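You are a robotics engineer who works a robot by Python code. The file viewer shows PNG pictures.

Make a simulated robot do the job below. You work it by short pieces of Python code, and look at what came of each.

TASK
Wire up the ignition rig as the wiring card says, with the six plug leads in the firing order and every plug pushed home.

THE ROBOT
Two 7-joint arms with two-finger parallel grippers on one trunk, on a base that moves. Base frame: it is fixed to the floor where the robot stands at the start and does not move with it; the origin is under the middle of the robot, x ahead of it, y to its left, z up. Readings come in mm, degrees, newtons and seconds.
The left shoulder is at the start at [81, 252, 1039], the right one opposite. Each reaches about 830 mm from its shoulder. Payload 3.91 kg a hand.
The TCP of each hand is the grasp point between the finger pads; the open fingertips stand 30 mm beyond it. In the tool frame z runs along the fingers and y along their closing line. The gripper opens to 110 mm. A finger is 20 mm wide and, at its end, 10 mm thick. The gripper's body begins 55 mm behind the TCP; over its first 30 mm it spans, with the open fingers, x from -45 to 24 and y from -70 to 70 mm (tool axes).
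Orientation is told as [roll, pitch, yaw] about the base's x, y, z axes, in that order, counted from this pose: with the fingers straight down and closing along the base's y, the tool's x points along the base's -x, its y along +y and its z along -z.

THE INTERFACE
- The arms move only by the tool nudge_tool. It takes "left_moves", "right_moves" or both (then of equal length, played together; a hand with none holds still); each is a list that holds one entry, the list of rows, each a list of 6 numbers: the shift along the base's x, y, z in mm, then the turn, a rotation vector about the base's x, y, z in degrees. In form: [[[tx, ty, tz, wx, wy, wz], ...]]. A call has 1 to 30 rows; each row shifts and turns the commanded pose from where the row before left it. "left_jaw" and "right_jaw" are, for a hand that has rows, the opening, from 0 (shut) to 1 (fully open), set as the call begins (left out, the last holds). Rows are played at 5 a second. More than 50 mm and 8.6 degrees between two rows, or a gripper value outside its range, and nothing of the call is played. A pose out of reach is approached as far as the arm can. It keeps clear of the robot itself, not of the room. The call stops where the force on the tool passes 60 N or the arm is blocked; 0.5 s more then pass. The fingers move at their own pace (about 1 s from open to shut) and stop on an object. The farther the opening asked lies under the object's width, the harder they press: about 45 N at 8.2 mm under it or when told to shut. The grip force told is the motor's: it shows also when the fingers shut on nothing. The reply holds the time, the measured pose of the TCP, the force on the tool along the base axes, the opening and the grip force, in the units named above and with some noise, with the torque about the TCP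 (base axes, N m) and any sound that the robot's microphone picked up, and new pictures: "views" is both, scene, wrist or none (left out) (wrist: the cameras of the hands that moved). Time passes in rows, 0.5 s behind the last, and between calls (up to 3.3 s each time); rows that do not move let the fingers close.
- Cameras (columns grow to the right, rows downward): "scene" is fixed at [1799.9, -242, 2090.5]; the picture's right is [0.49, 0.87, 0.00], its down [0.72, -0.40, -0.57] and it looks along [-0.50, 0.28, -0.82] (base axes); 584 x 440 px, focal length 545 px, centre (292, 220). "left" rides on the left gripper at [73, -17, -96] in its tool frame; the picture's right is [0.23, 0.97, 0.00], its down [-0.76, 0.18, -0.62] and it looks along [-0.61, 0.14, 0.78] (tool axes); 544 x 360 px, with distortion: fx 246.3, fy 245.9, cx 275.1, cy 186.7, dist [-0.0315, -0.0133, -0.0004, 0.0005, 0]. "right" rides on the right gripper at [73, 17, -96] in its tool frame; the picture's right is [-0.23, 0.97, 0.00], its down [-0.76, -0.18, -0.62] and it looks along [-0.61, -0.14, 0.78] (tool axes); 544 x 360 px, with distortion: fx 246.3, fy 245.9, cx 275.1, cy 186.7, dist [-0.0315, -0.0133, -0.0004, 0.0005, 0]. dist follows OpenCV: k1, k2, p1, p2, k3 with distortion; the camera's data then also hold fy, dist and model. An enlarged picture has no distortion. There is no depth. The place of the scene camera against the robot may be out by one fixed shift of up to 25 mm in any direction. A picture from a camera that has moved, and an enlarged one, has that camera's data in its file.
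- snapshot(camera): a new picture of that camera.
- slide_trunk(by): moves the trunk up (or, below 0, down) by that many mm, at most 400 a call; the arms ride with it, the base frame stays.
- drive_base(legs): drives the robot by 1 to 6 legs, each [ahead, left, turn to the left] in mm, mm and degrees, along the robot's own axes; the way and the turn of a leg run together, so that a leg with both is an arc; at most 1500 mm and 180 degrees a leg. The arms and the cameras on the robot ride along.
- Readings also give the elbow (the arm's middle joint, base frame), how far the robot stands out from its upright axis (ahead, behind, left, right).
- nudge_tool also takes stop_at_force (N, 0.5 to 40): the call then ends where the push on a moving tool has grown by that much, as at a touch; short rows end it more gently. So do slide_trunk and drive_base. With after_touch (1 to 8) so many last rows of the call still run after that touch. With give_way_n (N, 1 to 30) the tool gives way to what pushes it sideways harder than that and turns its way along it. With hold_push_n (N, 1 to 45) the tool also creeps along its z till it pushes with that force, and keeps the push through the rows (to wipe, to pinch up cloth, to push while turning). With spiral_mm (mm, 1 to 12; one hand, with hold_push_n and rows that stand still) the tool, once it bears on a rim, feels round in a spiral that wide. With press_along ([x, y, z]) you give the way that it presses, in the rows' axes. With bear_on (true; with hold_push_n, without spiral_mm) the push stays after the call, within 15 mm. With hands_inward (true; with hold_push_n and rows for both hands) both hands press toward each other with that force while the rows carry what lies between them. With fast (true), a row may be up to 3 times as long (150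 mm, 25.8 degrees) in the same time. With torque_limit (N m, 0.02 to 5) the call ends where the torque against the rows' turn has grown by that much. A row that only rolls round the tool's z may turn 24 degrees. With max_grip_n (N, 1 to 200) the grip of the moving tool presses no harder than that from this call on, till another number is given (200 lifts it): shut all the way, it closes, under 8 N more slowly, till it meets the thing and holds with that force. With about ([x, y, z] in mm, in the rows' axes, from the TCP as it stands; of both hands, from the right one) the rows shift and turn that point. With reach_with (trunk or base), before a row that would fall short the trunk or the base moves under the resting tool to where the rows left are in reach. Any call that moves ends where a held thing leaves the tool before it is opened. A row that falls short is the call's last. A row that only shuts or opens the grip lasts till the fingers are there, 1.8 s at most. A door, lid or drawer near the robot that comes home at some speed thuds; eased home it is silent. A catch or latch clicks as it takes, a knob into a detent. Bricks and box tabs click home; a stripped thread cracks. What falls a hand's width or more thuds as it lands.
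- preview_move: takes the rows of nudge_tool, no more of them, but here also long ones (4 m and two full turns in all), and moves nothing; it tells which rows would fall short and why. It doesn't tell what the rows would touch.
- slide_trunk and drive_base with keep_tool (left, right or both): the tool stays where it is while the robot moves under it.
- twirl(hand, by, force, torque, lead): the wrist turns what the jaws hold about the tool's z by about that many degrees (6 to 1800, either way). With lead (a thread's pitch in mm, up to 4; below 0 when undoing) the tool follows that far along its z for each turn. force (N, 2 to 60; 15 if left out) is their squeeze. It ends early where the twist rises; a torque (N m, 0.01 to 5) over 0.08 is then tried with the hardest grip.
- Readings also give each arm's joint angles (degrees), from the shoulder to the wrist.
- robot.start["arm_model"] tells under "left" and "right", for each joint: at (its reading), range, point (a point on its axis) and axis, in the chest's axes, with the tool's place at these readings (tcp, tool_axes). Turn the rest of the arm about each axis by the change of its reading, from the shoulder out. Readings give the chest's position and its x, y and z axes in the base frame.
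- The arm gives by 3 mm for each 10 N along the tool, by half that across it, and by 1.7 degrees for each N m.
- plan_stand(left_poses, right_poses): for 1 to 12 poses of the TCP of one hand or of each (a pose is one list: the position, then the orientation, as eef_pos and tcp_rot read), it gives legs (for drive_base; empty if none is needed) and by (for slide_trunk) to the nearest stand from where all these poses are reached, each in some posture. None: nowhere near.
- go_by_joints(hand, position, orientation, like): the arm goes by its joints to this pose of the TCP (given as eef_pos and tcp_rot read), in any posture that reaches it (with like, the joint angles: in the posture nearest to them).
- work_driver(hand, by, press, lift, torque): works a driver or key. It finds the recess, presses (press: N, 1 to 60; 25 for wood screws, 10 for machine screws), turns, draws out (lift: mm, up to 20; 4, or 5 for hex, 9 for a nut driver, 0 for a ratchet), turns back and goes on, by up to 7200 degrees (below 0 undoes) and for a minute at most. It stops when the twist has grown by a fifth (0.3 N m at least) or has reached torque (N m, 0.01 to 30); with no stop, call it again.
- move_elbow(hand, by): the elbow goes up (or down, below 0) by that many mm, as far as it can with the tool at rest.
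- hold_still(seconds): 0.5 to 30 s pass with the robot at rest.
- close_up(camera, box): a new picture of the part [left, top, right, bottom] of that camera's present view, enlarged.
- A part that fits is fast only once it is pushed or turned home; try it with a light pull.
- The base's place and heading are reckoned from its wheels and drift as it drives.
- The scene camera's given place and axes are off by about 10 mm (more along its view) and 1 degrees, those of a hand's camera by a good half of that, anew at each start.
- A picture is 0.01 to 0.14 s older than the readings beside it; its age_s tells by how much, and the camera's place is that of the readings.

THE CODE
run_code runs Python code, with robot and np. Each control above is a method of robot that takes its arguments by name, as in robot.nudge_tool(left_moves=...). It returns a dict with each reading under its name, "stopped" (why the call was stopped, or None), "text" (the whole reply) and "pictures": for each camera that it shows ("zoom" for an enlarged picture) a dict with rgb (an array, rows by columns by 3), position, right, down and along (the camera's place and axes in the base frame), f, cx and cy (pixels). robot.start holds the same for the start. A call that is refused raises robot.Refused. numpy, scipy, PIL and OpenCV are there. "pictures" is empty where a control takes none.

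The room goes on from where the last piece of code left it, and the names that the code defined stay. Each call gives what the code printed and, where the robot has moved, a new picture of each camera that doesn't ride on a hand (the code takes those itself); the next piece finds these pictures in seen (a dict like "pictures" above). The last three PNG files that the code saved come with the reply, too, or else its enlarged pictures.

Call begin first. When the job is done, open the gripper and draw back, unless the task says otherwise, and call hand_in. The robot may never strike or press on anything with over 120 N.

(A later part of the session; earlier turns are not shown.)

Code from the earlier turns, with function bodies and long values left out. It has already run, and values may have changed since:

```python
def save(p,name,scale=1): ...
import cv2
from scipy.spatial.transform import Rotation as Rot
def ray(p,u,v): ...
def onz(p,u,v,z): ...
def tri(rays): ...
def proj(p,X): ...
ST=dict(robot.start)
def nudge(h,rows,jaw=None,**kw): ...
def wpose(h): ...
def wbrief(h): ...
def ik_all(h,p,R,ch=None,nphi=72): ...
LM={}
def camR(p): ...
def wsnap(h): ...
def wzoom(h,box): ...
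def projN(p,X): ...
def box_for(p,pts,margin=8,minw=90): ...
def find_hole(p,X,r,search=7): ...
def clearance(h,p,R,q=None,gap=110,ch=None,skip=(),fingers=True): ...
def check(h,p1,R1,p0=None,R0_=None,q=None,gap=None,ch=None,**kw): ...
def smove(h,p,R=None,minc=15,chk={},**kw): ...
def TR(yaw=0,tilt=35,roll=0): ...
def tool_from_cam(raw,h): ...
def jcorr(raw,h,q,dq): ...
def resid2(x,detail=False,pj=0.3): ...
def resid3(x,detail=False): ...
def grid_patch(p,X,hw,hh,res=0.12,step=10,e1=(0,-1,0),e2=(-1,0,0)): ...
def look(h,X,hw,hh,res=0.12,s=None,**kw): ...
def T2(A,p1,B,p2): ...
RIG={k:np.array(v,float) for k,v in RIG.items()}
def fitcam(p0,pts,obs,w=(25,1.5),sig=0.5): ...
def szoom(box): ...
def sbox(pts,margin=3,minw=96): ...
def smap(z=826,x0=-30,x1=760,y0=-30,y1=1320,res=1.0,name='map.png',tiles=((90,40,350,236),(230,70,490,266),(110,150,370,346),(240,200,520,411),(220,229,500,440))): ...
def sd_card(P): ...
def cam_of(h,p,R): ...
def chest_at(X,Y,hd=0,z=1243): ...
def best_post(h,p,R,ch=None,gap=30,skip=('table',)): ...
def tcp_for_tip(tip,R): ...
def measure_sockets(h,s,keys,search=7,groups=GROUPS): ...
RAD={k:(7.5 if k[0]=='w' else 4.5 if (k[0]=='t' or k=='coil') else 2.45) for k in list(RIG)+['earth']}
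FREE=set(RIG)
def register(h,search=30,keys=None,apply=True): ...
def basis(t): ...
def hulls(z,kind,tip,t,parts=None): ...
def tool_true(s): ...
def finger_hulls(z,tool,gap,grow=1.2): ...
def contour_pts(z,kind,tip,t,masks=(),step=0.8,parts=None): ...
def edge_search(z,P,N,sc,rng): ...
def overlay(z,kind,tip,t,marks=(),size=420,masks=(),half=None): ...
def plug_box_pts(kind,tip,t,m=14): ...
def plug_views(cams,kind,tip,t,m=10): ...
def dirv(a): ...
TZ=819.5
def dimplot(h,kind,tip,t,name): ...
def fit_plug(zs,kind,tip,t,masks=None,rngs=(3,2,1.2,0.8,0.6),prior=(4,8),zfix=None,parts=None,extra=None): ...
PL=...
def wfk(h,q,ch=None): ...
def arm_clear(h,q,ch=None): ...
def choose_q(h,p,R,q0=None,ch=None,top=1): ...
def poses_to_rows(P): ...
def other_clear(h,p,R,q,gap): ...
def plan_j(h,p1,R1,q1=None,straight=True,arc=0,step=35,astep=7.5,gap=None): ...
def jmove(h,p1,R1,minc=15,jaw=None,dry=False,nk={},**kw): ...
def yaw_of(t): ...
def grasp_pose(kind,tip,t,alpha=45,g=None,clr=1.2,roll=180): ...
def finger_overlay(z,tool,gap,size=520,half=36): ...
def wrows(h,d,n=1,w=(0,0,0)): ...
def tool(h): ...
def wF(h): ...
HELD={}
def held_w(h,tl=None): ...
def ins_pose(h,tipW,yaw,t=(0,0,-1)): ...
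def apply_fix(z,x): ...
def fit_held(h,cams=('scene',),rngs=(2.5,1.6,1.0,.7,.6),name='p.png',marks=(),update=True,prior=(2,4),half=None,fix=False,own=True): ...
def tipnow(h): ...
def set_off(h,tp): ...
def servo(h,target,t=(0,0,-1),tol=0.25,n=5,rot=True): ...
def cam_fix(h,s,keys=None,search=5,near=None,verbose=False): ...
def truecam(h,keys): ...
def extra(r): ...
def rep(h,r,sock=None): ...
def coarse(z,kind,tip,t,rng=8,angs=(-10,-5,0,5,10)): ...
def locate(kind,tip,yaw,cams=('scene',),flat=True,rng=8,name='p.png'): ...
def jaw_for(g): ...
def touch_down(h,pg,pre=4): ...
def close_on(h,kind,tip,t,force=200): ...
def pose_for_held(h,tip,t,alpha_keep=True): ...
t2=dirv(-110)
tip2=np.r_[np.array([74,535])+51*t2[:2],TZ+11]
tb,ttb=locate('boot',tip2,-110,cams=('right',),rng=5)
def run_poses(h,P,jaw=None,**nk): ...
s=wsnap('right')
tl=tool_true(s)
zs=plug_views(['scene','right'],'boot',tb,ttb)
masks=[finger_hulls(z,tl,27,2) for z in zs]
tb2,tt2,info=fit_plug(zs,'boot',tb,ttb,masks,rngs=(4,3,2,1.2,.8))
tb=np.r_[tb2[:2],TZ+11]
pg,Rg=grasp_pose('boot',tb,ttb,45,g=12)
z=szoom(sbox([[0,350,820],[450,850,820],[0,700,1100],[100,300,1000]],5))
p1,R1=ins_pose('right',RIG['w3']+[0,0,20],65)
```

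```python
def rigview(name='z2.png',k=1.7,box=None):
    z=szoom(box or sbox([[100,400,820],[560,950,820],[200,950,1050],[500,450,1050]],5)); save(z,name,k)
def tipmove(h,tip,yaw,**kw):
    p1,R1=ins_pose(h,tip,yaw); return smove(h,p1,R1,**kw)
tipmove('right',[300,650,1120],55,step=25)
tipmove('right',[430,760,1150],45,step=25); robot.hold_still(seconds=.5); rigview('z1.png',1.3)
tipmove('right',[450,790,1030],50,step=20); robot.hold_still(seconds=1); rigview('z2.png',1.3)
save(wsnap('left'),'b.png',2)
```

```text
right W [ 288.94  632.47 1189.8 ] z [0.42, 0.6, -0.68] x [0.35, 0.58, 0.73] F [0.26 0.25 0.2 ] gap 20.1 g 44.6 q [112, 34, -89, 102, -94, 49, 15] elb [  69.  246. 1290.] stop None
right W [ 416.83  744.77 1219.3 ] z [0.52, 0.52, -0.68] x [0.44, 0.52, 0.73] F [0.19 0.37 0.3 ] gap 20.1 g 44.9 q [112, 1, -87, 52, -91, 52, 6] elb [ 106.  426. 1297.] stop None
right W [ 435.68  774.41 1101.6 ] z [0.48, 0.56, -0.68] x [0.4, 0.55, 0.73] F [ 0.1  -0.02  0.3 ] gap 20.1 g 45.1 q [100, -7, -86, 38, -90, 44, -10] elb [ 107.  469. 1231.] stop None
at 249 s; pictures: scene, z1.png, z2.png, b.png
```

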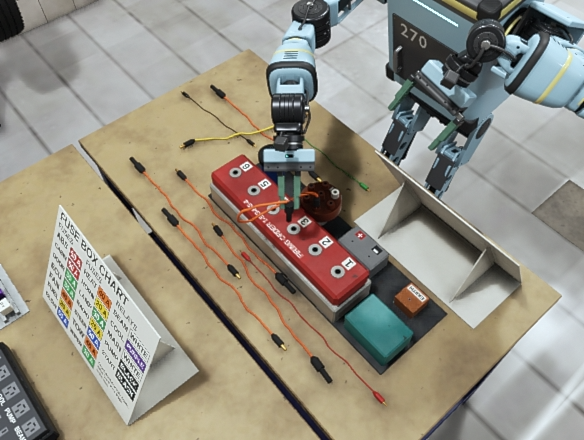

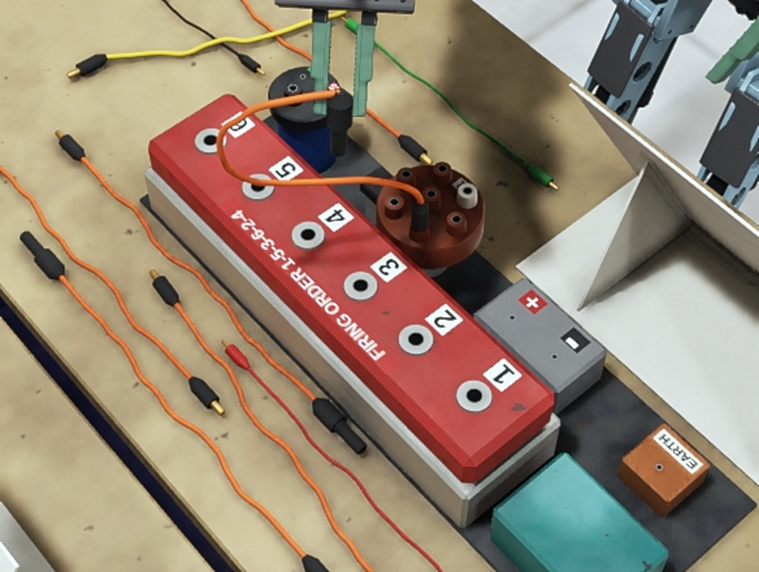

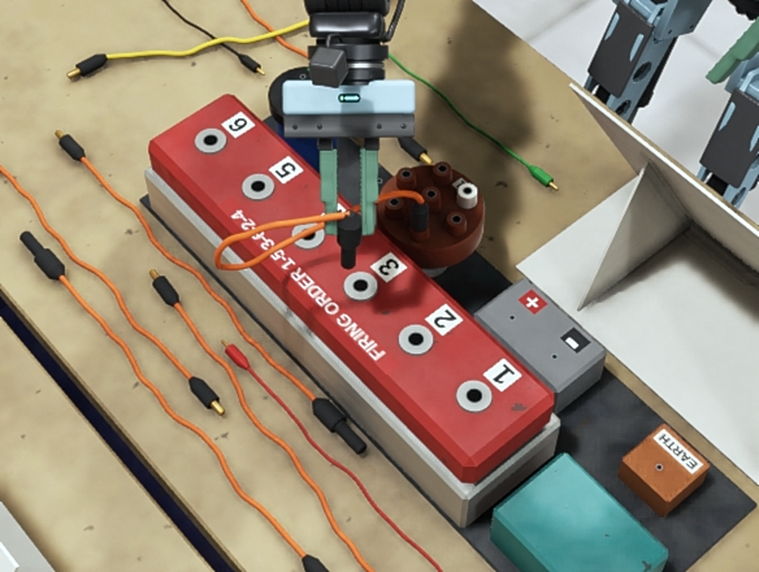

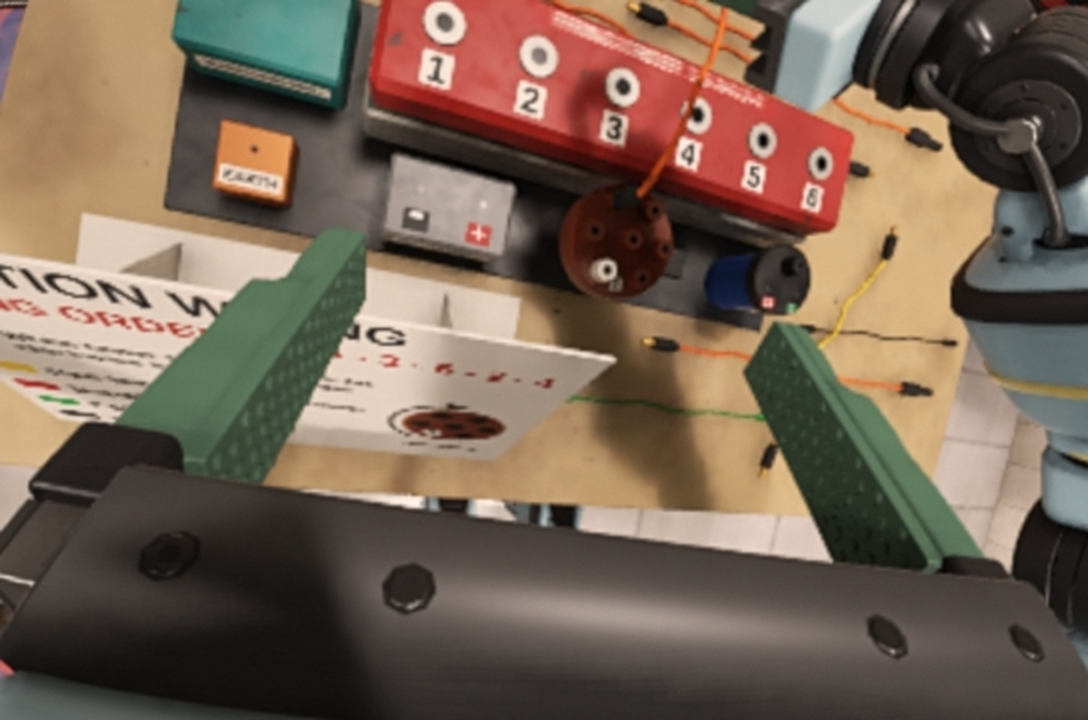

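```python
_edge_search=edge_search
def edge_search(z,P,N,sc,rng):
    E,g=_edge_search(z,P,N,sc,rng)
    if z.get('own'):
        if 'cm' not in z:
            im=np.array(z['rgb']).astype(float); r_,g_,b_=im[...,0],im[...,1],im[...,2]
            m=((r_>95)&(r_-b_>0.68*r_)&(g_>0.27*r_)).astype(np.uint8); k=int(2.0*sc)|1; z['cm']=cv2.dilate(cv2.morphologyEx(m,cv2.MORPH_OPEN,np.ones((5,5),np.uint8)),np.ones((k,k),np.uint8))
        uv=np.clip(E.round().astype(int),0,[z['cm'].shape[1]-1,z['cm'].shape[0]-1]); g=g*(z['cm'][uv[:,1],uv[:,0]]==0)
    return E,g
def fit_held(h,cams=('scene',),rngs=(2.5,1.6,1.0,.7,.6),name='p.png',marks=(),update=True,prior=(2,4),half=None,fix=False,own=True,verbose=True):
    s=wsnap(h); tl=tool_true(s); H=HELD[h]; gap=ST[h+'_finger_gap']; tip,t=held_w(h,tl); cams=list(cams)+([h] if own else []); fx={}
    if fix:
        for c in cams:
            if c!='scene': fx[c]=cam_fix(c,s if c==h else wsnap(c),near=tip)
    if h in fx:
        x=fx[h]; dR=Rot.from_rotvec(np.radians(x[3:])).as_matrix(); tl=(s['position']+x[:3]+dR@(tl[0]-s['position']),dR@tl[1]); tip,t=held_w(h,tl)
    zs=plug_views(cams,H['kind'],tip,t); zs=[apply_fix(z,fx[c]) if c in fx else z for c,z in zip(cams,zs)]
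    if own and H['kind']!='lt': zs[-1]['own']=True
    masks=[finger_hulls(z,tl,gap,1.5) for z in zs]; p,R=tl
    tp,tt,info=fit_plug(zs,H['kind'],tip,t,masks,rngs=rngs,prior=prior,extra=lambda c,t_:np.array([np.degrees(t_@R[:,1])/1.5]))
    nt,ntt=R.T@(tp-p),R.T@tt
    if verbose: print('held',h,'tip',nt,'t',ntt*100,'d',nt-H['tip'],'| tilt',np.degrees(tt[:2]),info)
    if update: H['tip'],H['t']=nt,ntt
    save(np.hstack([overlay(z,H['kind'],tp,tt,marks,masks=m,half=half) for z,m in zip(zs,masks)]),name); return tp,tt
def correct(h,tp,tt,target,gain=1.0):
    p,R=wpose(h); r_=R@HELD[h]['tip']; w=np.cross(tt,[0,0,-1.]); ang=np.degrees(np.linalg.norm(w))
    if ang<0.7: w=w*0
    dR=Rot.from_rotvec(w).as_matrix(); e=np.array(target)-tp; e[:2]*=gain; d=e+r_-dR@r_
    k=int(max(1,np.ceil(np.linalg.norm(d)/8),np.ceil(ang/3))); r=nudge(h,wrows(h,d,k,np.degrees(w))+[[0]*6]*2)
    return r
def align(h,sock,cams=('scene',),hgt=3,n=3,**kw):
    for i in range(n):
        tp,tt=fit_held(h,cams,fix=True,marks=[RIG[sock]],**kw); e=tp-RIG[sock]; print('   err',e)
        if i>0 and np.linalg.norm(e[:2])<0.6 and np.degrees(np.linalg.norm(tt[:2]))<1.5: break
        if i==n-1 and i>0: correct(h,tp,np.array([0,0,-1.]),np.r_[RIG[sock][:2],tp[2]],0.5)
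        else: correct(h,tp,tt,RIG[sock]+[0,0,hgt],1.0 if i==0 else 0.7)
    return tp,tt
tipmove('right',RIG['w3']+[0,0,35],55,step=15); tipmove('right',RIG['w3']+[0,0,8],55,step=15); robot.hold_still(seconds=.5)
align('right','w3'); rigview()
```

```text
right W [ 412.73  753.04 1054.2 ] z [0.42, 0.61, -0.68] x [0.34, 0.58, 0.74] F [1.16 0.14 0.9 ] gap 20.1 g 45.4 q [95, 2, -87, 51, -90, 40, -12] elb [ 111.  423. 1200.] stop None
right W [ 408.35  753.67 1028.  ] z [0.42, 0.6, -0.68] x [0.35, 0.58, 0.73] F [-0.32  0.8   0.  ] gap 20.1 g 44.3 q [93, 2, -88, 51, -92, 38, -11] elb [ 107.  424. 1191.] stop None
held right tip [-37.72  -0.91  59.43] t [-75.13  -1.07  65.98] d [-0.08  1.87 -3.34] | tilt [ 0.35 -2.13] [(100, 66), (79, 58)]
   err [-0.85 -1.92  9.57]
held right tip [-38.    -0.83  58.9 ] t [-75.68  -0.89  65.35] d [-0.27  0.09 -0.53] | tilt [-0.29 -0.35] [(99, 71), (79, 58)]
   err [-0.7  -1.5   3.49]
held right tip [-38.2   -0.93  58.62] t [-76.03  -1.01  64.95] d [-0.21 -0.1  -0.28] | tilt [-0.55 -0.66] [(100, 67), (81, 43)]
   err [-1.25 -0.04  3.4 ]
at 253 s; pictures: scene, p.png, z2.png
```

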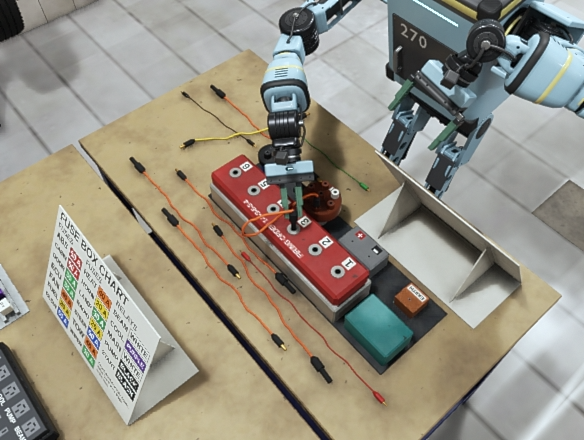

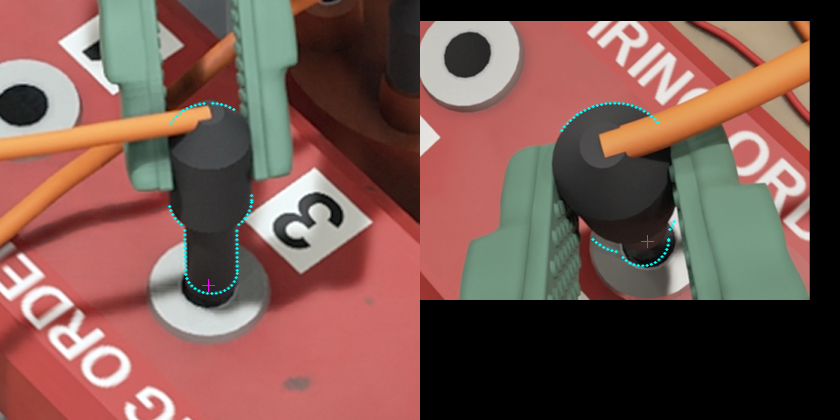

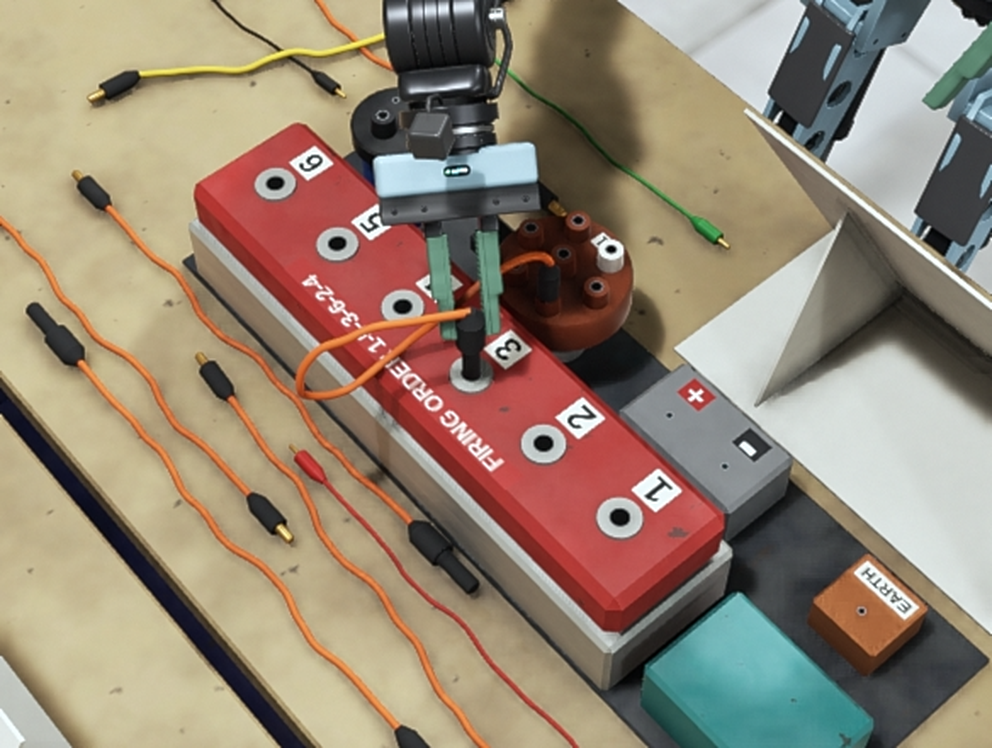

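```python
def depth(h,sock):
    p,R=wpose(h); return float(RIG[sock][2]-(p+R@HELD[h]['tip'])[2])
def heard(r): return [x for x in r['text'].split('\n') if x.startswith('heard')]
def enter(h,sock,f=6):
    full=PL[HELD[h]['kind']]['front']; d=depth(h,sock); n=int(min(30,full-d-2))
    r=nudge(h,wrows(h,[0,0,-(full-d-2)],n),stop_at_force=f); print('enter: depth',round(depth(h,sock),1),'F',wF(h),bool(r['stopped']),heard(r)); return r
def push_home(h,sock,fmax=28,step=2.0,n=24):
    full=PL[HELD[h]['kind']]['front']; snap_=False
    for i in range(n):
        F=wF(h); lat=np.clip(F[:2]*0.08,-0.5,0.5)*(np.abs(F[:2])>1.5); st_=step if (F[2]>4 or full-depth(h,sock)<8) else 2*step
        r=nudge(h,wrows(h,[lat[0],lat[1],-st_],2)+[[0]*6]*2); F=wF(h); hd=heard(r); print('  d',round(depth(h,sock),1),'F',F,hd)
        if snap_ and F[2]>12: break
        if any('snap' in x or 'click' in x for x in hd):
            snap_=True
            if F[2]>12: break
        if F[2]>fmax or np.linalg.norm(F[:2])>15 or r['stopped']: break
    return snap_
def relax_pull(h,sock,pull=2.5):
    for i in range(8):
        F=wF(h)
        if F[2]<-pull: break
        lat=np.clip(F[:2]*0.1,-0.5,0.5); r=nudge(h,wrows(h,[lat[0],lat[1],float(np.clip((F[2]+pull+0.7)*0.3,0.5,4))],2)+[[0]*6]*2)
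        if heard(r): print(heard(r))
    print('pull: depth',round(depth(h,sock),1),'F',wF(h)); ok=wF(h)[2]<-pull
    nudge(h,wrows(h,[0,0,-1.5])+[[0]*6]); return ok
enter('right','w3')
if depth('right','w3')>3: sn=push_home('right','w3'); print(sn)
fit_held('right',('scene',),fix=True,marks=[RIG['w3']],update=False)
```

```text
enter: depth 1.3 F [0.4  0.83 0.3 ] True []
held right tip [-38.23  -0.89  57.86] t [-76.4   -1.06  64.52] d [-0.03  0.04 -0.76] | tilt [-0.82 -0.84] [(100, 65), (79, 60)]
at 256 s; pictures: scene, p.png
```

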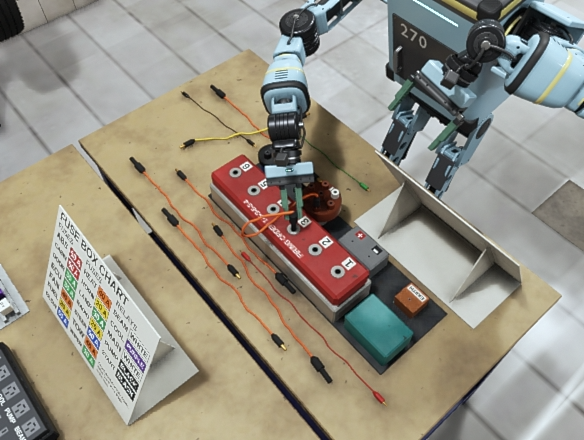

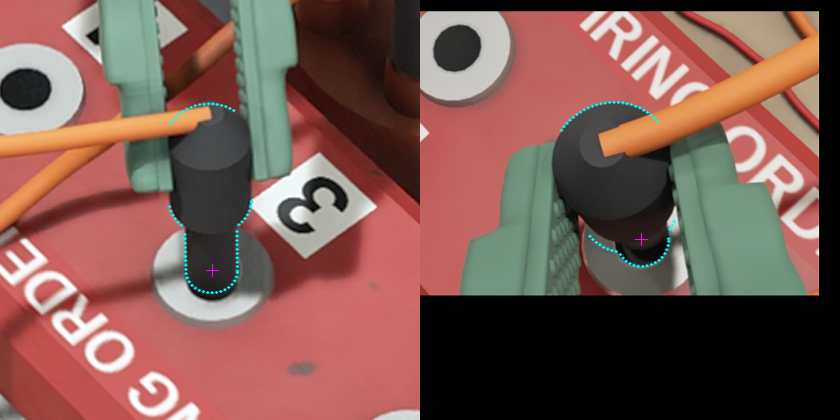

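```python
tp,tt=fit_held('right',('scene',),fix=True,marks=[RIG['w3']]); print(tp-RIG['w3'])
for i in range(3):
    r=nudge('right',wrows('right',[0,0,-1.5],2)+[[0]*6]*2); rep('right',r,'w3')
tp,tt=fit_held('right',('scene',),fix=True,marks=[RIG['w3']]); print(tp-RIG['w3'])
```

```text
held right tip [-38.22  -0.88  57.87] t [-76.38  -1.08  64.53] d [-0.01  0.05 -0.75] | tilt [-0.82 -0.82] [(99, 67), (79, 58)]
[-0.11 -0.29 -2.81]
  tip [-0.85 -2.82 -0.94] F [-0.38 -0.32  4.1 ] M [ 0.02 -0.08  0.  ] gap 20.1 []
  tip [-0.87 -2.78 -1.01] F [-0.75 -0.54  5.6 ] M [ 0.05 -0.07 -0.02] gap 20.1 []
  tip [-0.83 -2.79 -1.05] F [-1.37 -1.42  8.7 ] M [ 0.11 -0.09  0.01] gap 20.1 []
held right tip [-38.14  -0.84  57.88] t [-76.33  -1.01  64.59] d [0.07 0.03 0.01] | tilt [-0.34 -0.44] [(100, 68), (79, 58)]
[ 0.04 -0.13 -2.73]
at 258 s; pictures: scene, p.png
```

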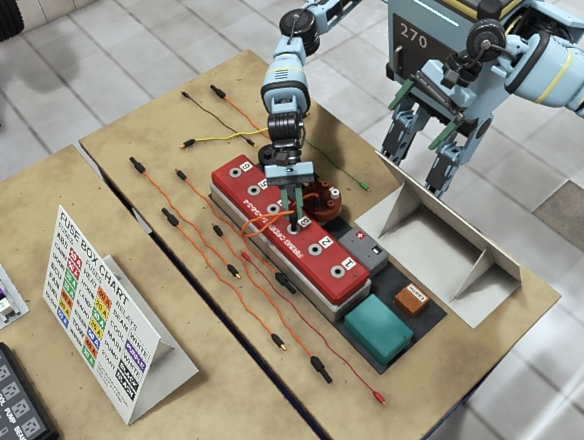

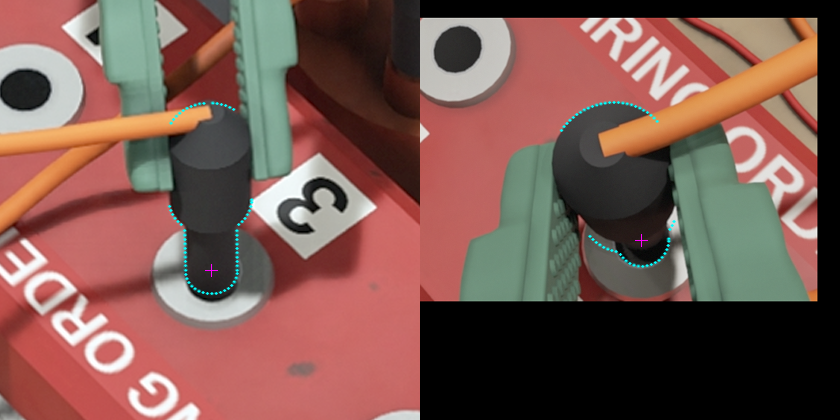

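```python
def scene_check(groups=(['w1','w2'],['w4','w5','w6'],['tC','t1','t2','t4','t5','t6'],['sp','sm']),minw=96):
    pts=[];obs=[]
    for g in groups:
        g=[k for k in g if k in FREE]
        if not g: continue
        z=szoom(sbox([RIG[k] for k in g],10,minw))
        for k in g:
            Xf,sc,e,rr,im=find_hole(z,RIG[k],RAD[k],4)
            if sc>20 and e<0.06: print(k,(Xf-RIG[k])[:2],round(z['f'])); u,v=proj(z,Xf); pts.append(RIG[k]); obs.append(((u-z['cx'])/z['f'],(v-z['cy'])/z['f']))
    return np.array(pts),np.array(obs)
scene_check()
z=szoom(sbox([RIG['w3']],10)); im=np.array(z['rgb']).copy(); uv=projN(z,RIG['w3']); k=5
M=np.array([[k,0,300-k*uv[0]],[0,k,300-k*uv[1]]]); im=cv2.warpAffine(im,M,(600,600),flags=cv2.INTER_CUBIC); im=(255*(im/255.)**0.6).astype(np.uint8)
for r_ in(7.5,17):
    for a_ in range(0,360,10):
        q=projN(z,RIG['w3']+r_*dirv(a_))*k+M[:,2]; cv2.circle(im,(int(q[0]),int(q[1])),1,(0,255,255),-1)
save(im,'p.png')
```

```text
w1 [-0.02  0.08] 3287
w2 [-0.06  0.03] 3287
w4 [-0.06  0.07] 3287
w5 [-0.04  0.05] 3287
w6 [-0.02  0.01] 3287
tC [ 0.03 -0.01] 3318
t1 [-0.01  0.07] 3318
t2 [0.06 0.03] 3318
t4 [0.02 0.03] 3318
t5 [0.01 0.02] 3318
sp [0.01 0.  ] 3318
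sm [-0.04  0.01] 3318
at 258 s; pictures: p.png
```

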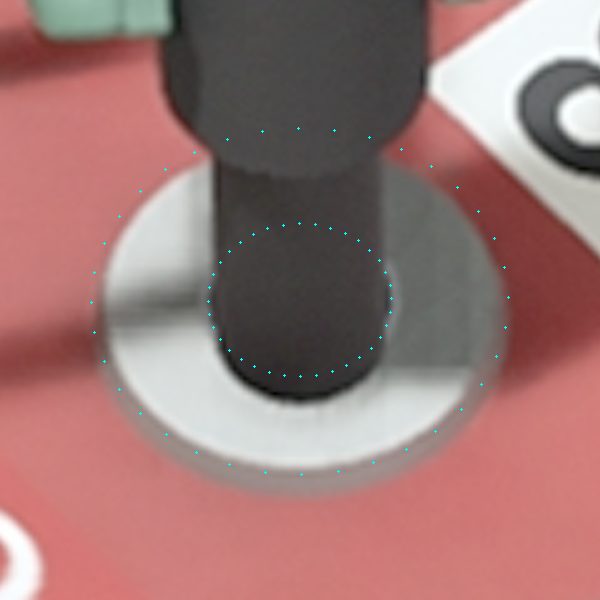

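```python
nudge('right',wrows('right',[0,0,22],3)); nudge('right',wrows('right',[0,38,0],3)+[[0]*6]*2)
for i in range(2): tp,tt=fit_held('right',('scene','left'),fix=True,rngs=(4,3,2,1.2,.8,.6),prior=(4,6)); print(tp)
```

```text
held right tip [-34.02  -0.5   60.4 ] t [-71.35   0.18  70.07] d [4.12 0.34 2.52] | tilt [2.23 2.34] [(96, 84), (65, 65), (76, 40)]
[423.07 812.01 965.57]
held right tip [-33.95  -0.58  60.47] t [-70.77  -0.34  70.65] d [ 0.08 -0.07  0.07] | tilt [2.24 2.89] [(96, 81), (64, 48), (72, 41)]
[423.06 812.15 965.57]
at 261 s; pictures: scene, p.png
```

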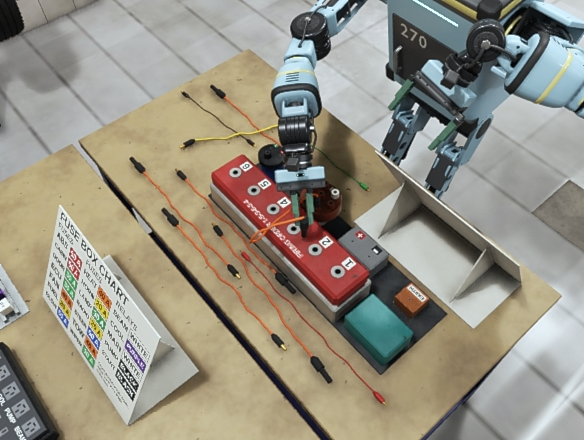

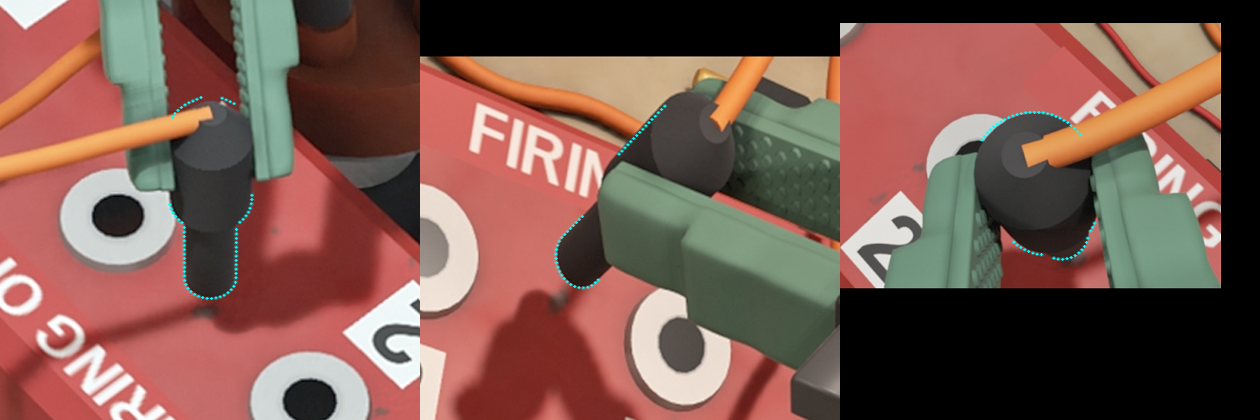

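```python
def tool_fixed(h,near=None,keys=None):
    s=wsnap(h); tl=tool_true(s); x=cam_fix(h,s,keys,near=near); dR=Rot.from_rotvec(np.radians(x[3:])).as_matrix()
    return s['position']+x[:3]+dR@(tl[0]-s['position']),dR@tl[1]
def show_held(h,tp,tt,cams,marks=(),name='p.png'):
    k=HELD[h]['kind']; zs=plug_views(cams,k,tp,tt); zs=[z if c=='scene' else apply_fix(z,cam_fix(c,wsnap(c),near=tp)) for c,z in zip(cams,zs)]
    save(np.hstack([overlay(z,k,tp,tt,marks) for z in zs]),name)
def align2(h,sock,hgt=3,n=3):
    for i in range(n):
        tp,tt=held_w(h,tool_fixed(h,RIG[sock],FREE-{sock})); e=tp-RIG[sock]; print('   err',e,'tilt',np.degrees(tt[:2]))
        if i>0 and np.linalg.norm(e[:2])<0.5 and np.degrees(np.linalg.norm(tt[:2]))<1.2: break
        if i==n-1 and i>0: correct(h,tp,np.array([0,0,-1.]),np.r_[RIG[sock][:2],tp[2]],0.5)
        else: correct(h,tp,tt,RIG[sock]+[0,0,hgt],1.0 if i==0 else 0.7)
    return tp,tt
correct('right',tp,tt,RIG['w3']+[0,0,12])
tp,tt=align2('right','w3')
enter('right','w3')
tp,tt=held_w('right',tool_fixed('right',RIG['w3'],FREE-{'w3'})); print(tp-RIG['w3'])
if tp[2]-RIG['w3'][2]<-3: sn=push_home('right','w3'); print(sn)
tp,tt=held_w('right',tool_fixed('right',RIG['w3'],FREE-{'w3'})); print(tp-RIG['w3']); show_held('right',tp,tt,['scene','left'],[RIG['w3']])
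```

```text
err [-0.06  0.79 11.45] tilt [0.16 0.06]
   err [1.   0.05 4.37] tilt [0.25 0.11]
   err [ 0.37 -1.09  2.34] tilt [0.23 0.05]
enter: depth 15.0 F [-0.89 -0.3  -4.4 ] True []
[ -0.01   0.32 -17.37]
  d 14.9 F [-1.13 -0.86  3.5 ] []
  d 19.4 F [-1.52 -0.77  5.5 ] []
  d 19.7 F [ 0.75 -2.03  7.8 ] []
  d 20.1 F [-1.37 -1.42 10.8 ] []
  d 20.9 F [-0.18 -1.19 12.7 ] []
  d 21.3 F [-1.6 -2.4 15. ] []
  d 25.9 F [-1.96 -0.46 11.5 ] []
  d 26.3 F [-1.68 -1.86 12.4 ] []
  d 27.5 F [-2.32 -1.09 12.  ] []
  d 30.0 F [-0.16 -1.09 12.6 ] []
  d 32.0 F [ 0.66 -0.67 12.8 ] []
  d 33.4 F [ 1.08 -0.67 12.4 ] []
  d 35.2 F [ 0.69 -0.57 14.  ] ['heard: snap']
True
[  0.29   0.48 -37.05]
at 280 s; pictures: scene, p.png
```

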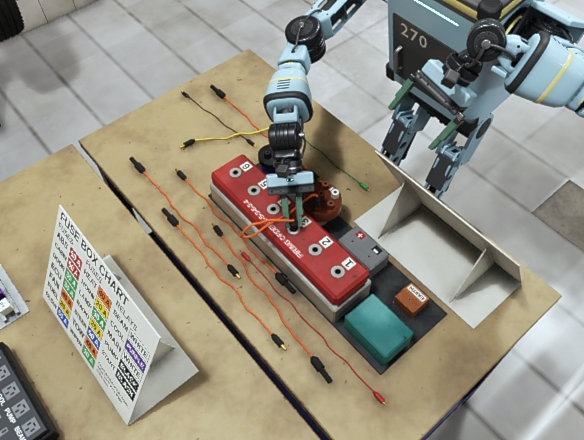

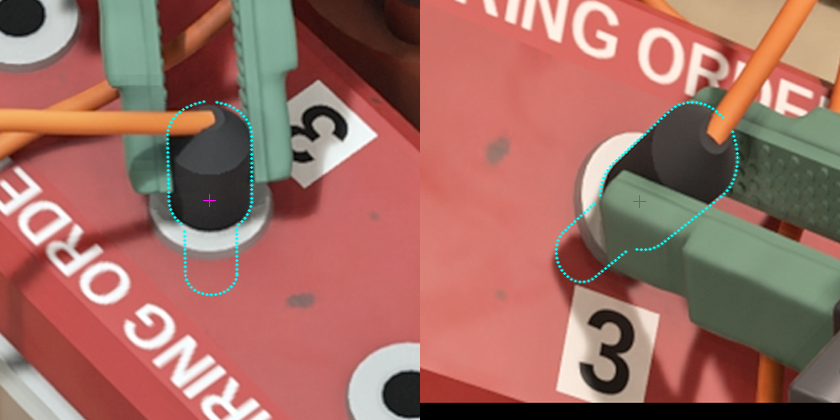

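```python
def finish(h,sock,openw=None,back=60,seat=True):
    if seat: r=nudge(h,wrows(h,[0,0,-2],2)+[[0]*6]*2); print('seat d',round(depth(h,sock),1),'F',wF(h),heard(r))
    ok=relax_pull(h,sock); k=HELD[h]['kind']
    nudge(h,[[0]*6]*2,jaw=jaw_for(openw or 2*PL[k]['r']+7)); FREE.discard(sock); DONE[sock]=k; del HELD[h]
    p,R=wpose(h); r=nudge(h,wrows(h,-back*R[:,2],int(back/10)),stop_at_force=4); wbrief(h); print(heard(r)); return ok
DONE={'t3':'pin'}
finish('right','w3')
p,R=wpose('right'); smove('right',p-80*R[:,2]+[0,0,20])
smove('right',[200,520,1170],TR(15,38,0),jaw=0.8); robot.hold_still(seconds=1)
rigview(); save(wsnap('right'),'a.png',2); save(wsnap('left'),'b.png',2)
```

```text
seat d 35.2 F [-2.03 -2.91 20.4 ] []
pull: depth 35.8 F [ 0.11  0.9  -5.1 ]
right W [ 387.41  718.24 1022.6 ] z [0.39, 0.59, -0.71] x [0.38, 0.59, 0.71] F [-0.34  0.29  0.5 ] gap 29.5 g 0.0 q [93, 10, -90, 64, -95, 40, -4] elb [ 107.  374. 1187.] stop None
[]
right W [ 355.97  671.95 1100.8 ] z [0.39, 0.59, -0.71] x [0.39, 0.59, 0.71] F [-0.69  0.57  0.5 ] gap 29.5 g 0.0 q [100, 22, -88, 81, -95, 46, 4] elb [  99.  310. 1230.] stop None
right W [ 200.62  518.48 1168.2 ] z [0.59, 0.16, -0.79] x [0.76, 0.21, 0.62] F [ 0.89  0.3  -0.7 ] gap 88.4 g 0.0 q [115, 46, -89, 129, -112, 79, 72] elb [  25.  187. 1301.] stop None
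at 297 s; pictures: scene, z2.png, a.png, b.png
```

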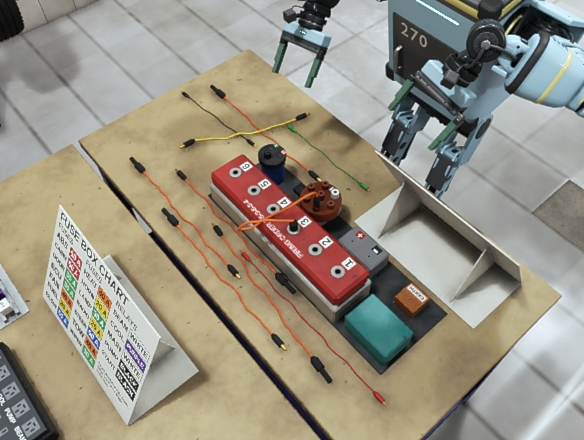

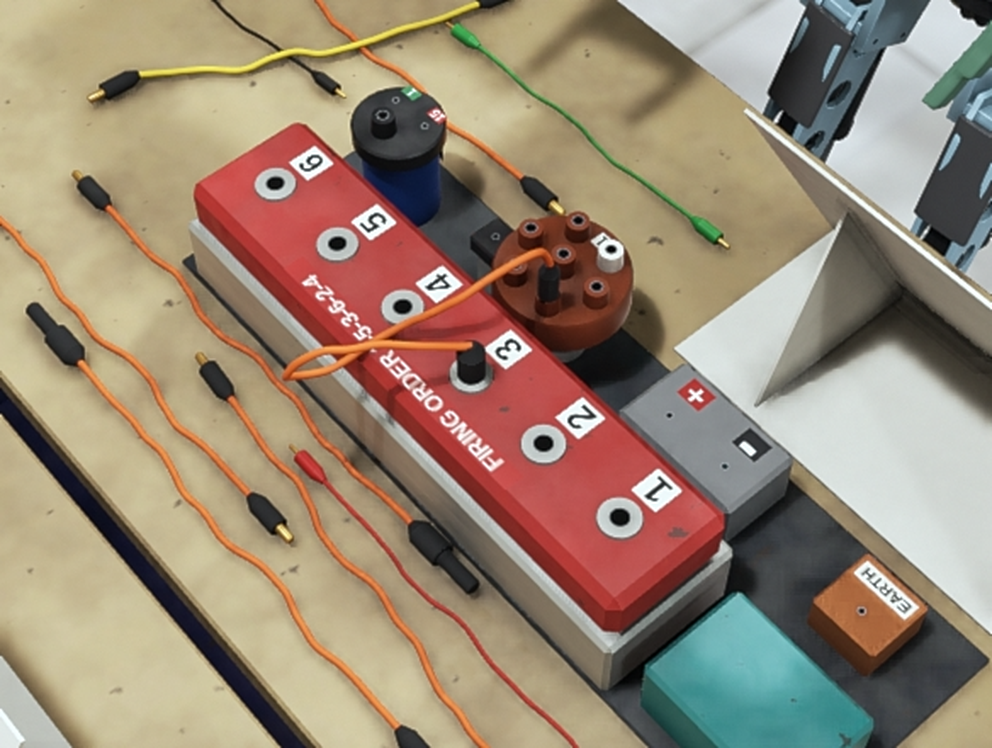

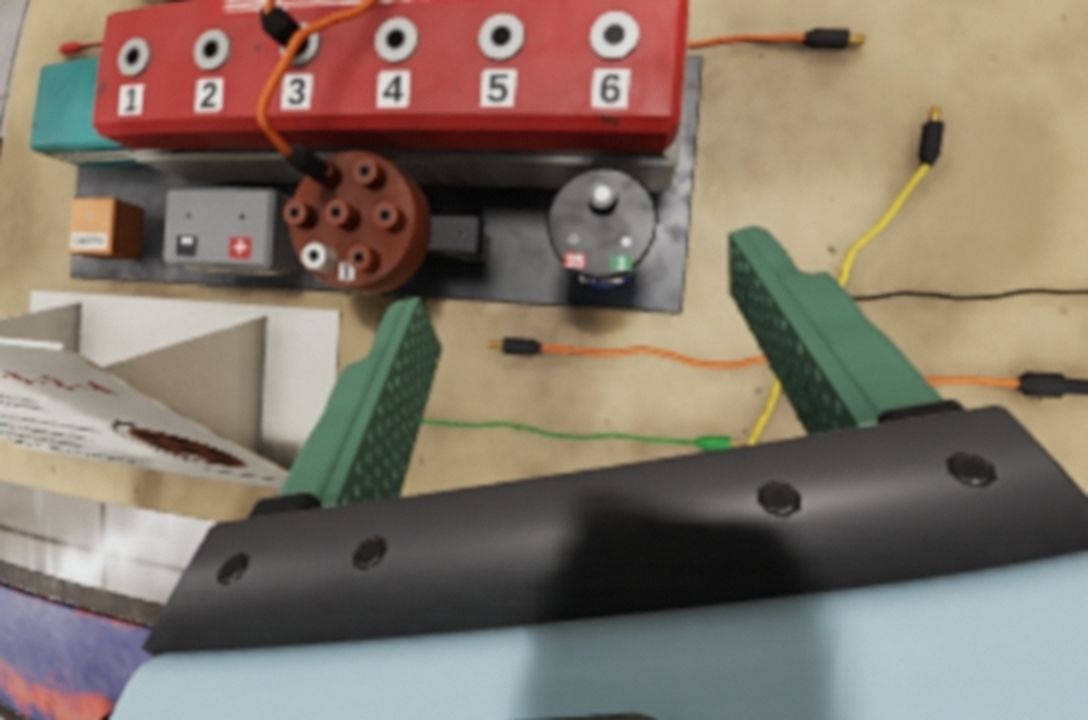

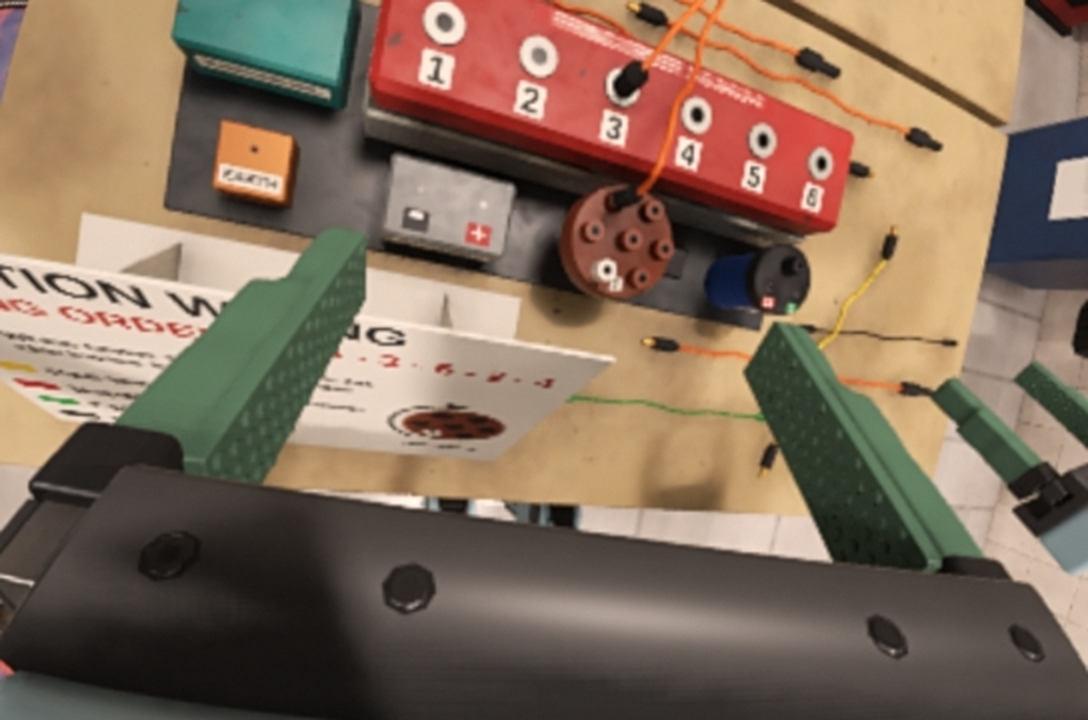

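```python
s=wsnap('left'); g0=onz(s,254/2-.25,149/2-.25,862); 
for zz in(855,862,869): print(onz(s,254/2-.25,149/2-.25,zz))
x=cam_fix('left',s); z=apply_fix(wzoom('left',box_for(s,[g0+20,g0-20])),x); X1=find_hole(z,g0,2.45,8)[0]
z2=szoom(sbox([g0+20,g0-20])); X2=find_hole(z2,g0,2.45,10)[0]
Xe,e=tri([ray(z,*proj(z,X1)),ray(z2,*proj(z2,X2))]); print('earth',Xe,e)
def post_scan(h,p,R,ch):
    Q,E,m=ik_all(h,p,R,ch,nphi=48); best=None
    for i in np.where(m>6)[0]:
        cl=arm_clear(h,Q[i],ch); sc=min(m[i]*2.5,cl)
        if best is None or sc>best[0]: best=(round(float(sc)),round(float(m[i])),round(cl),Q[i].round().astype(int).tolist())
    return best
for sock in('sp',):
  for psi in(-75,-90,-105,-120):
    R=TR(psi,45,0); p=tcp_for_tip(RIG[sock]+[0,0,10],R); print(sock,psi,clearance('left',p,R,gap=20,skip=('supply',)))
    for h,stands in(('left',[(-215,Y,0) for Y in(600,750,900,1050)]+[(X,1520,-90) for X in(100,250)]),('right',[(-215,Y,0) for Y in(1100,1250,1400)])):
        print('   ',h,[(st_[:2],b_[:3] if b_ else None) for st_ in stands for b_ in[post_scan(h,p,R,chest_at(*st_,1262))]])
```

```text
[ 308.45 1075.31  855.  ]
[ 306.9  1073.49  862.  ]
[ 305.35 1071.66  869.  ]
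earth [ 305.99 1071.09  866.59] [0.1, 0.1]
sp -75 (19.0, 'engine', [-22.0, -70.0, -55.0])
    left [((-215, 600), (-4, 6, -4)), ((-215, 750), (-21, 10, -21)), ((-215, 900), (-7, 10, -7)), ((-215, 1050), (-16, 10, -16)), ((100, 1520), (103, 49, 103)), ((250, 1520), (69, 27, 102))]
    right [((-215, 1100), (-5, 7, -5)), ((-215, 1250), (-20, 13, -20)), ((-215, 1400), (-7, 10, -7))]
sp -90 (-3.0, 'engine', [-22.0, -70.0, -55.0])
    left [((-215, 600), (4, 7, 4)), ((-215, 750), (-7, 12, -7)), ((-215, 900), (3, 11, 3)), ((-215, 1050), (-17, 10, -17)), ((100, 1520), (101, 42, 101)), ((250, 1520), (87, 35, 92))]
    right [((-215, 1100), (3, 8, 3)), ((-215, 1250), (1, 8, 1)), ((-215, 1400), (3, 10, 3))]
sp -105 (-6.0, 'engine', [-22.0, -70.0, -55.0])
    left [((-215, 600), (6, 8, 6)), ((-215, 750), (7, 7, 7)), ((-215, 900), (6, 12, 6)), ((-215, 1050), None), ((100, 1520), (96, 39, 96)), ((250, 1520), (92, 39, 92))]
    right [((-215, 1100), (5, 8, 5)), ((-215, 1250), (8, 10, 8)), ((-215, 1400), (7, 12, 7))]
sp -120 (-6.0, 'engine', [-22.0, -70.0, -55.0])
    left [((-215, 600), (-14, 7, -14)), ((-215, 750), (1, 9, 1)), ((-215, 900), (-15, 8, -15)), ((-215, 1050), None), ((100, 1520), (92, 37, 92)), ((250, 1520), (88, 39, 88))]
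    right [((-215, 1100), (-16, 8, -16)), ((-215, 1250), (2, 9, 2)), ((-215, 1400), (-13, 7, -13))]
at 297 s; pictures: 909_zoom.png, 910_zoom.png, 911_zoom.png
```

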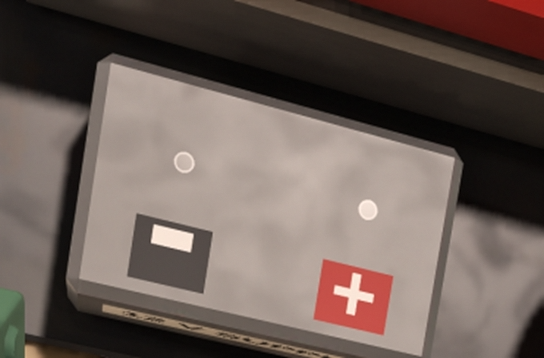

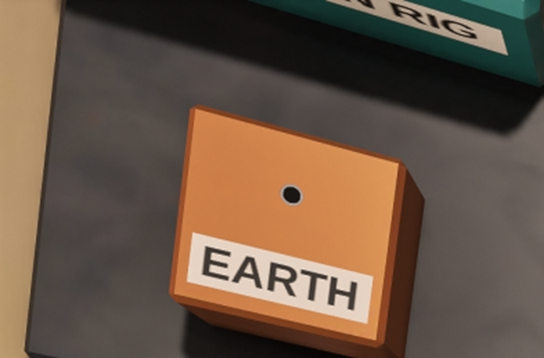

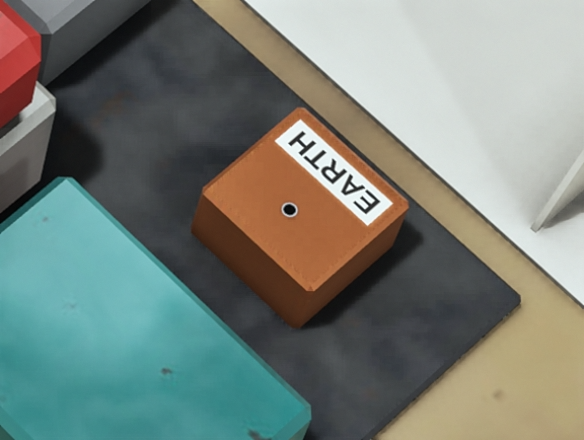

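```python
RIG['earth']=np.array([306,1071,866.5]); LM['earth']=RIG['earth'].copy(); FREE.add('earth')
GG={'pin':11,'boot':12,'lt':10.3}
def pregrasp(h,kind,tip,t,alpha=45,g=None,high=110,openw=None,roll=180,q1=None,minc=8,**kw):
    g=g or GG[kind]; pg,Rg=grasp_pose(kind,tip,t,alpha,g=g,roll=roll); ow=openw or 2*PL[kind]['r']+13
    cl=clearance(h,pg,Rg,gap=ow,skip=('table',)); print('grasp clearance',cl)
    if cl[0]<minc: raise RuntimeError('tight')
    jmove(h,pg+[0,0,high],Rg,jaw=jaw_for(ow),q1=q1,gap=ow,minc=minc,**kw)
    smove(h,pg+[0,0,22],Rg,minc=minc,step=25); robot.hold_still(seconds=.5)
    return look_grasp(h,kind,tip,t)
def look_grasp(h,kind,tip,t,name='p.png'):
    s=wsnap(h); tl=tool_true(s); gap=ST[h+'_finger_gap']; zs=plug_views(['scene',h],kind,tip,t); masks=[finger_hulls(z,tl,gap,2) for z in zs]
    tp,tt,info=fit_plug(zs[1:],kind,tip,t,masks[1:],rngs=(4,3,2,1.2,.8),prior=(3,3),extra=lambda c,t_:np.array([(c+t_*PL[kind]['L']/2-tip)@t/0.5]))
    n=np.cross([0,0,1],t); lat=float((tp-tt*25-(tip-t*25))@n); print('lateral',round(lat,1),'dz',round(tp[2]-tip[2],1),'dyaw',round(yaw_of(tt)-yaw_of(t),1),info)
    save(np.hstack([overlay(zs[0],kind,tip,t,masks=masks[0]),overlay(zs[1],kind,tp,tt,masks=masks[1]),cv2.resize(np.array(s['rgb']).astype(np.uint8),(635,420))]),name)
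    return tip+n*lat,t
def grab(h,kind,tip,t,alpha=45,g=None,lift=50,roll=180,force=200):
    pg,Rg=grasp_pose(kind,tip,t,alpha,g=g or GG[kind],roll=roll)
    if not touch_down(h,pg): raise RuntimeError('touch not as expected')
    close_on(h,kind,tip,t,force)
    H=HELD[h]; p,R=wpose(h); zt=(p+R@np.array([10 if roll==180 else -10,0,30]))[2]-(TZ+0.7)   # reading error in z, from the touch
    H['tip']=H['tip']+R.T@np.array([0,0,zt])
    if lift: nudge(h,wrows(h,[0,0,lift],3)+[[0]*6]); print('gap',ST[h+'_finger_gap'])
tg,ttg=locate('lt',[127,388],-89,name='q.png')
tg,ttg=pregrasp('right','lt',tg,ttg)
```

```text
lt tip [128.54 389.97 825.99] yaw -86.3 pitch -0.0 [(104, 101)]
grasp clearance (67.7, 'coil', [24.0, 70.0, -85.0])
right W [125.11 433.73 960.4 ] z [0.04, -0.71, -0.7] x [-0.04, 0.7, -0.71] F [-0.2   0.46  0.6 ] gap 26.1 g 0.1 q [107, 22, -122, 113, -100, 106, -1] elb [  97.  304. 1250.] stop None
right W [125.12 435.06 869.8 ] z [0.05, -0.7, -0.71] x [-0.05, 0.71, -0.71] F [0.12 0.07 0.2 ] gap 26.1 g 0.1 q [96, 18, -127, 104, -108, 99, -1] elb [ 101.  323. 1189.] stop None
lateral 1.3 dz 0.0 dyaw 0.5 [(73, 69)]
at 302 s; pictures: scene, q.png, p.png
```

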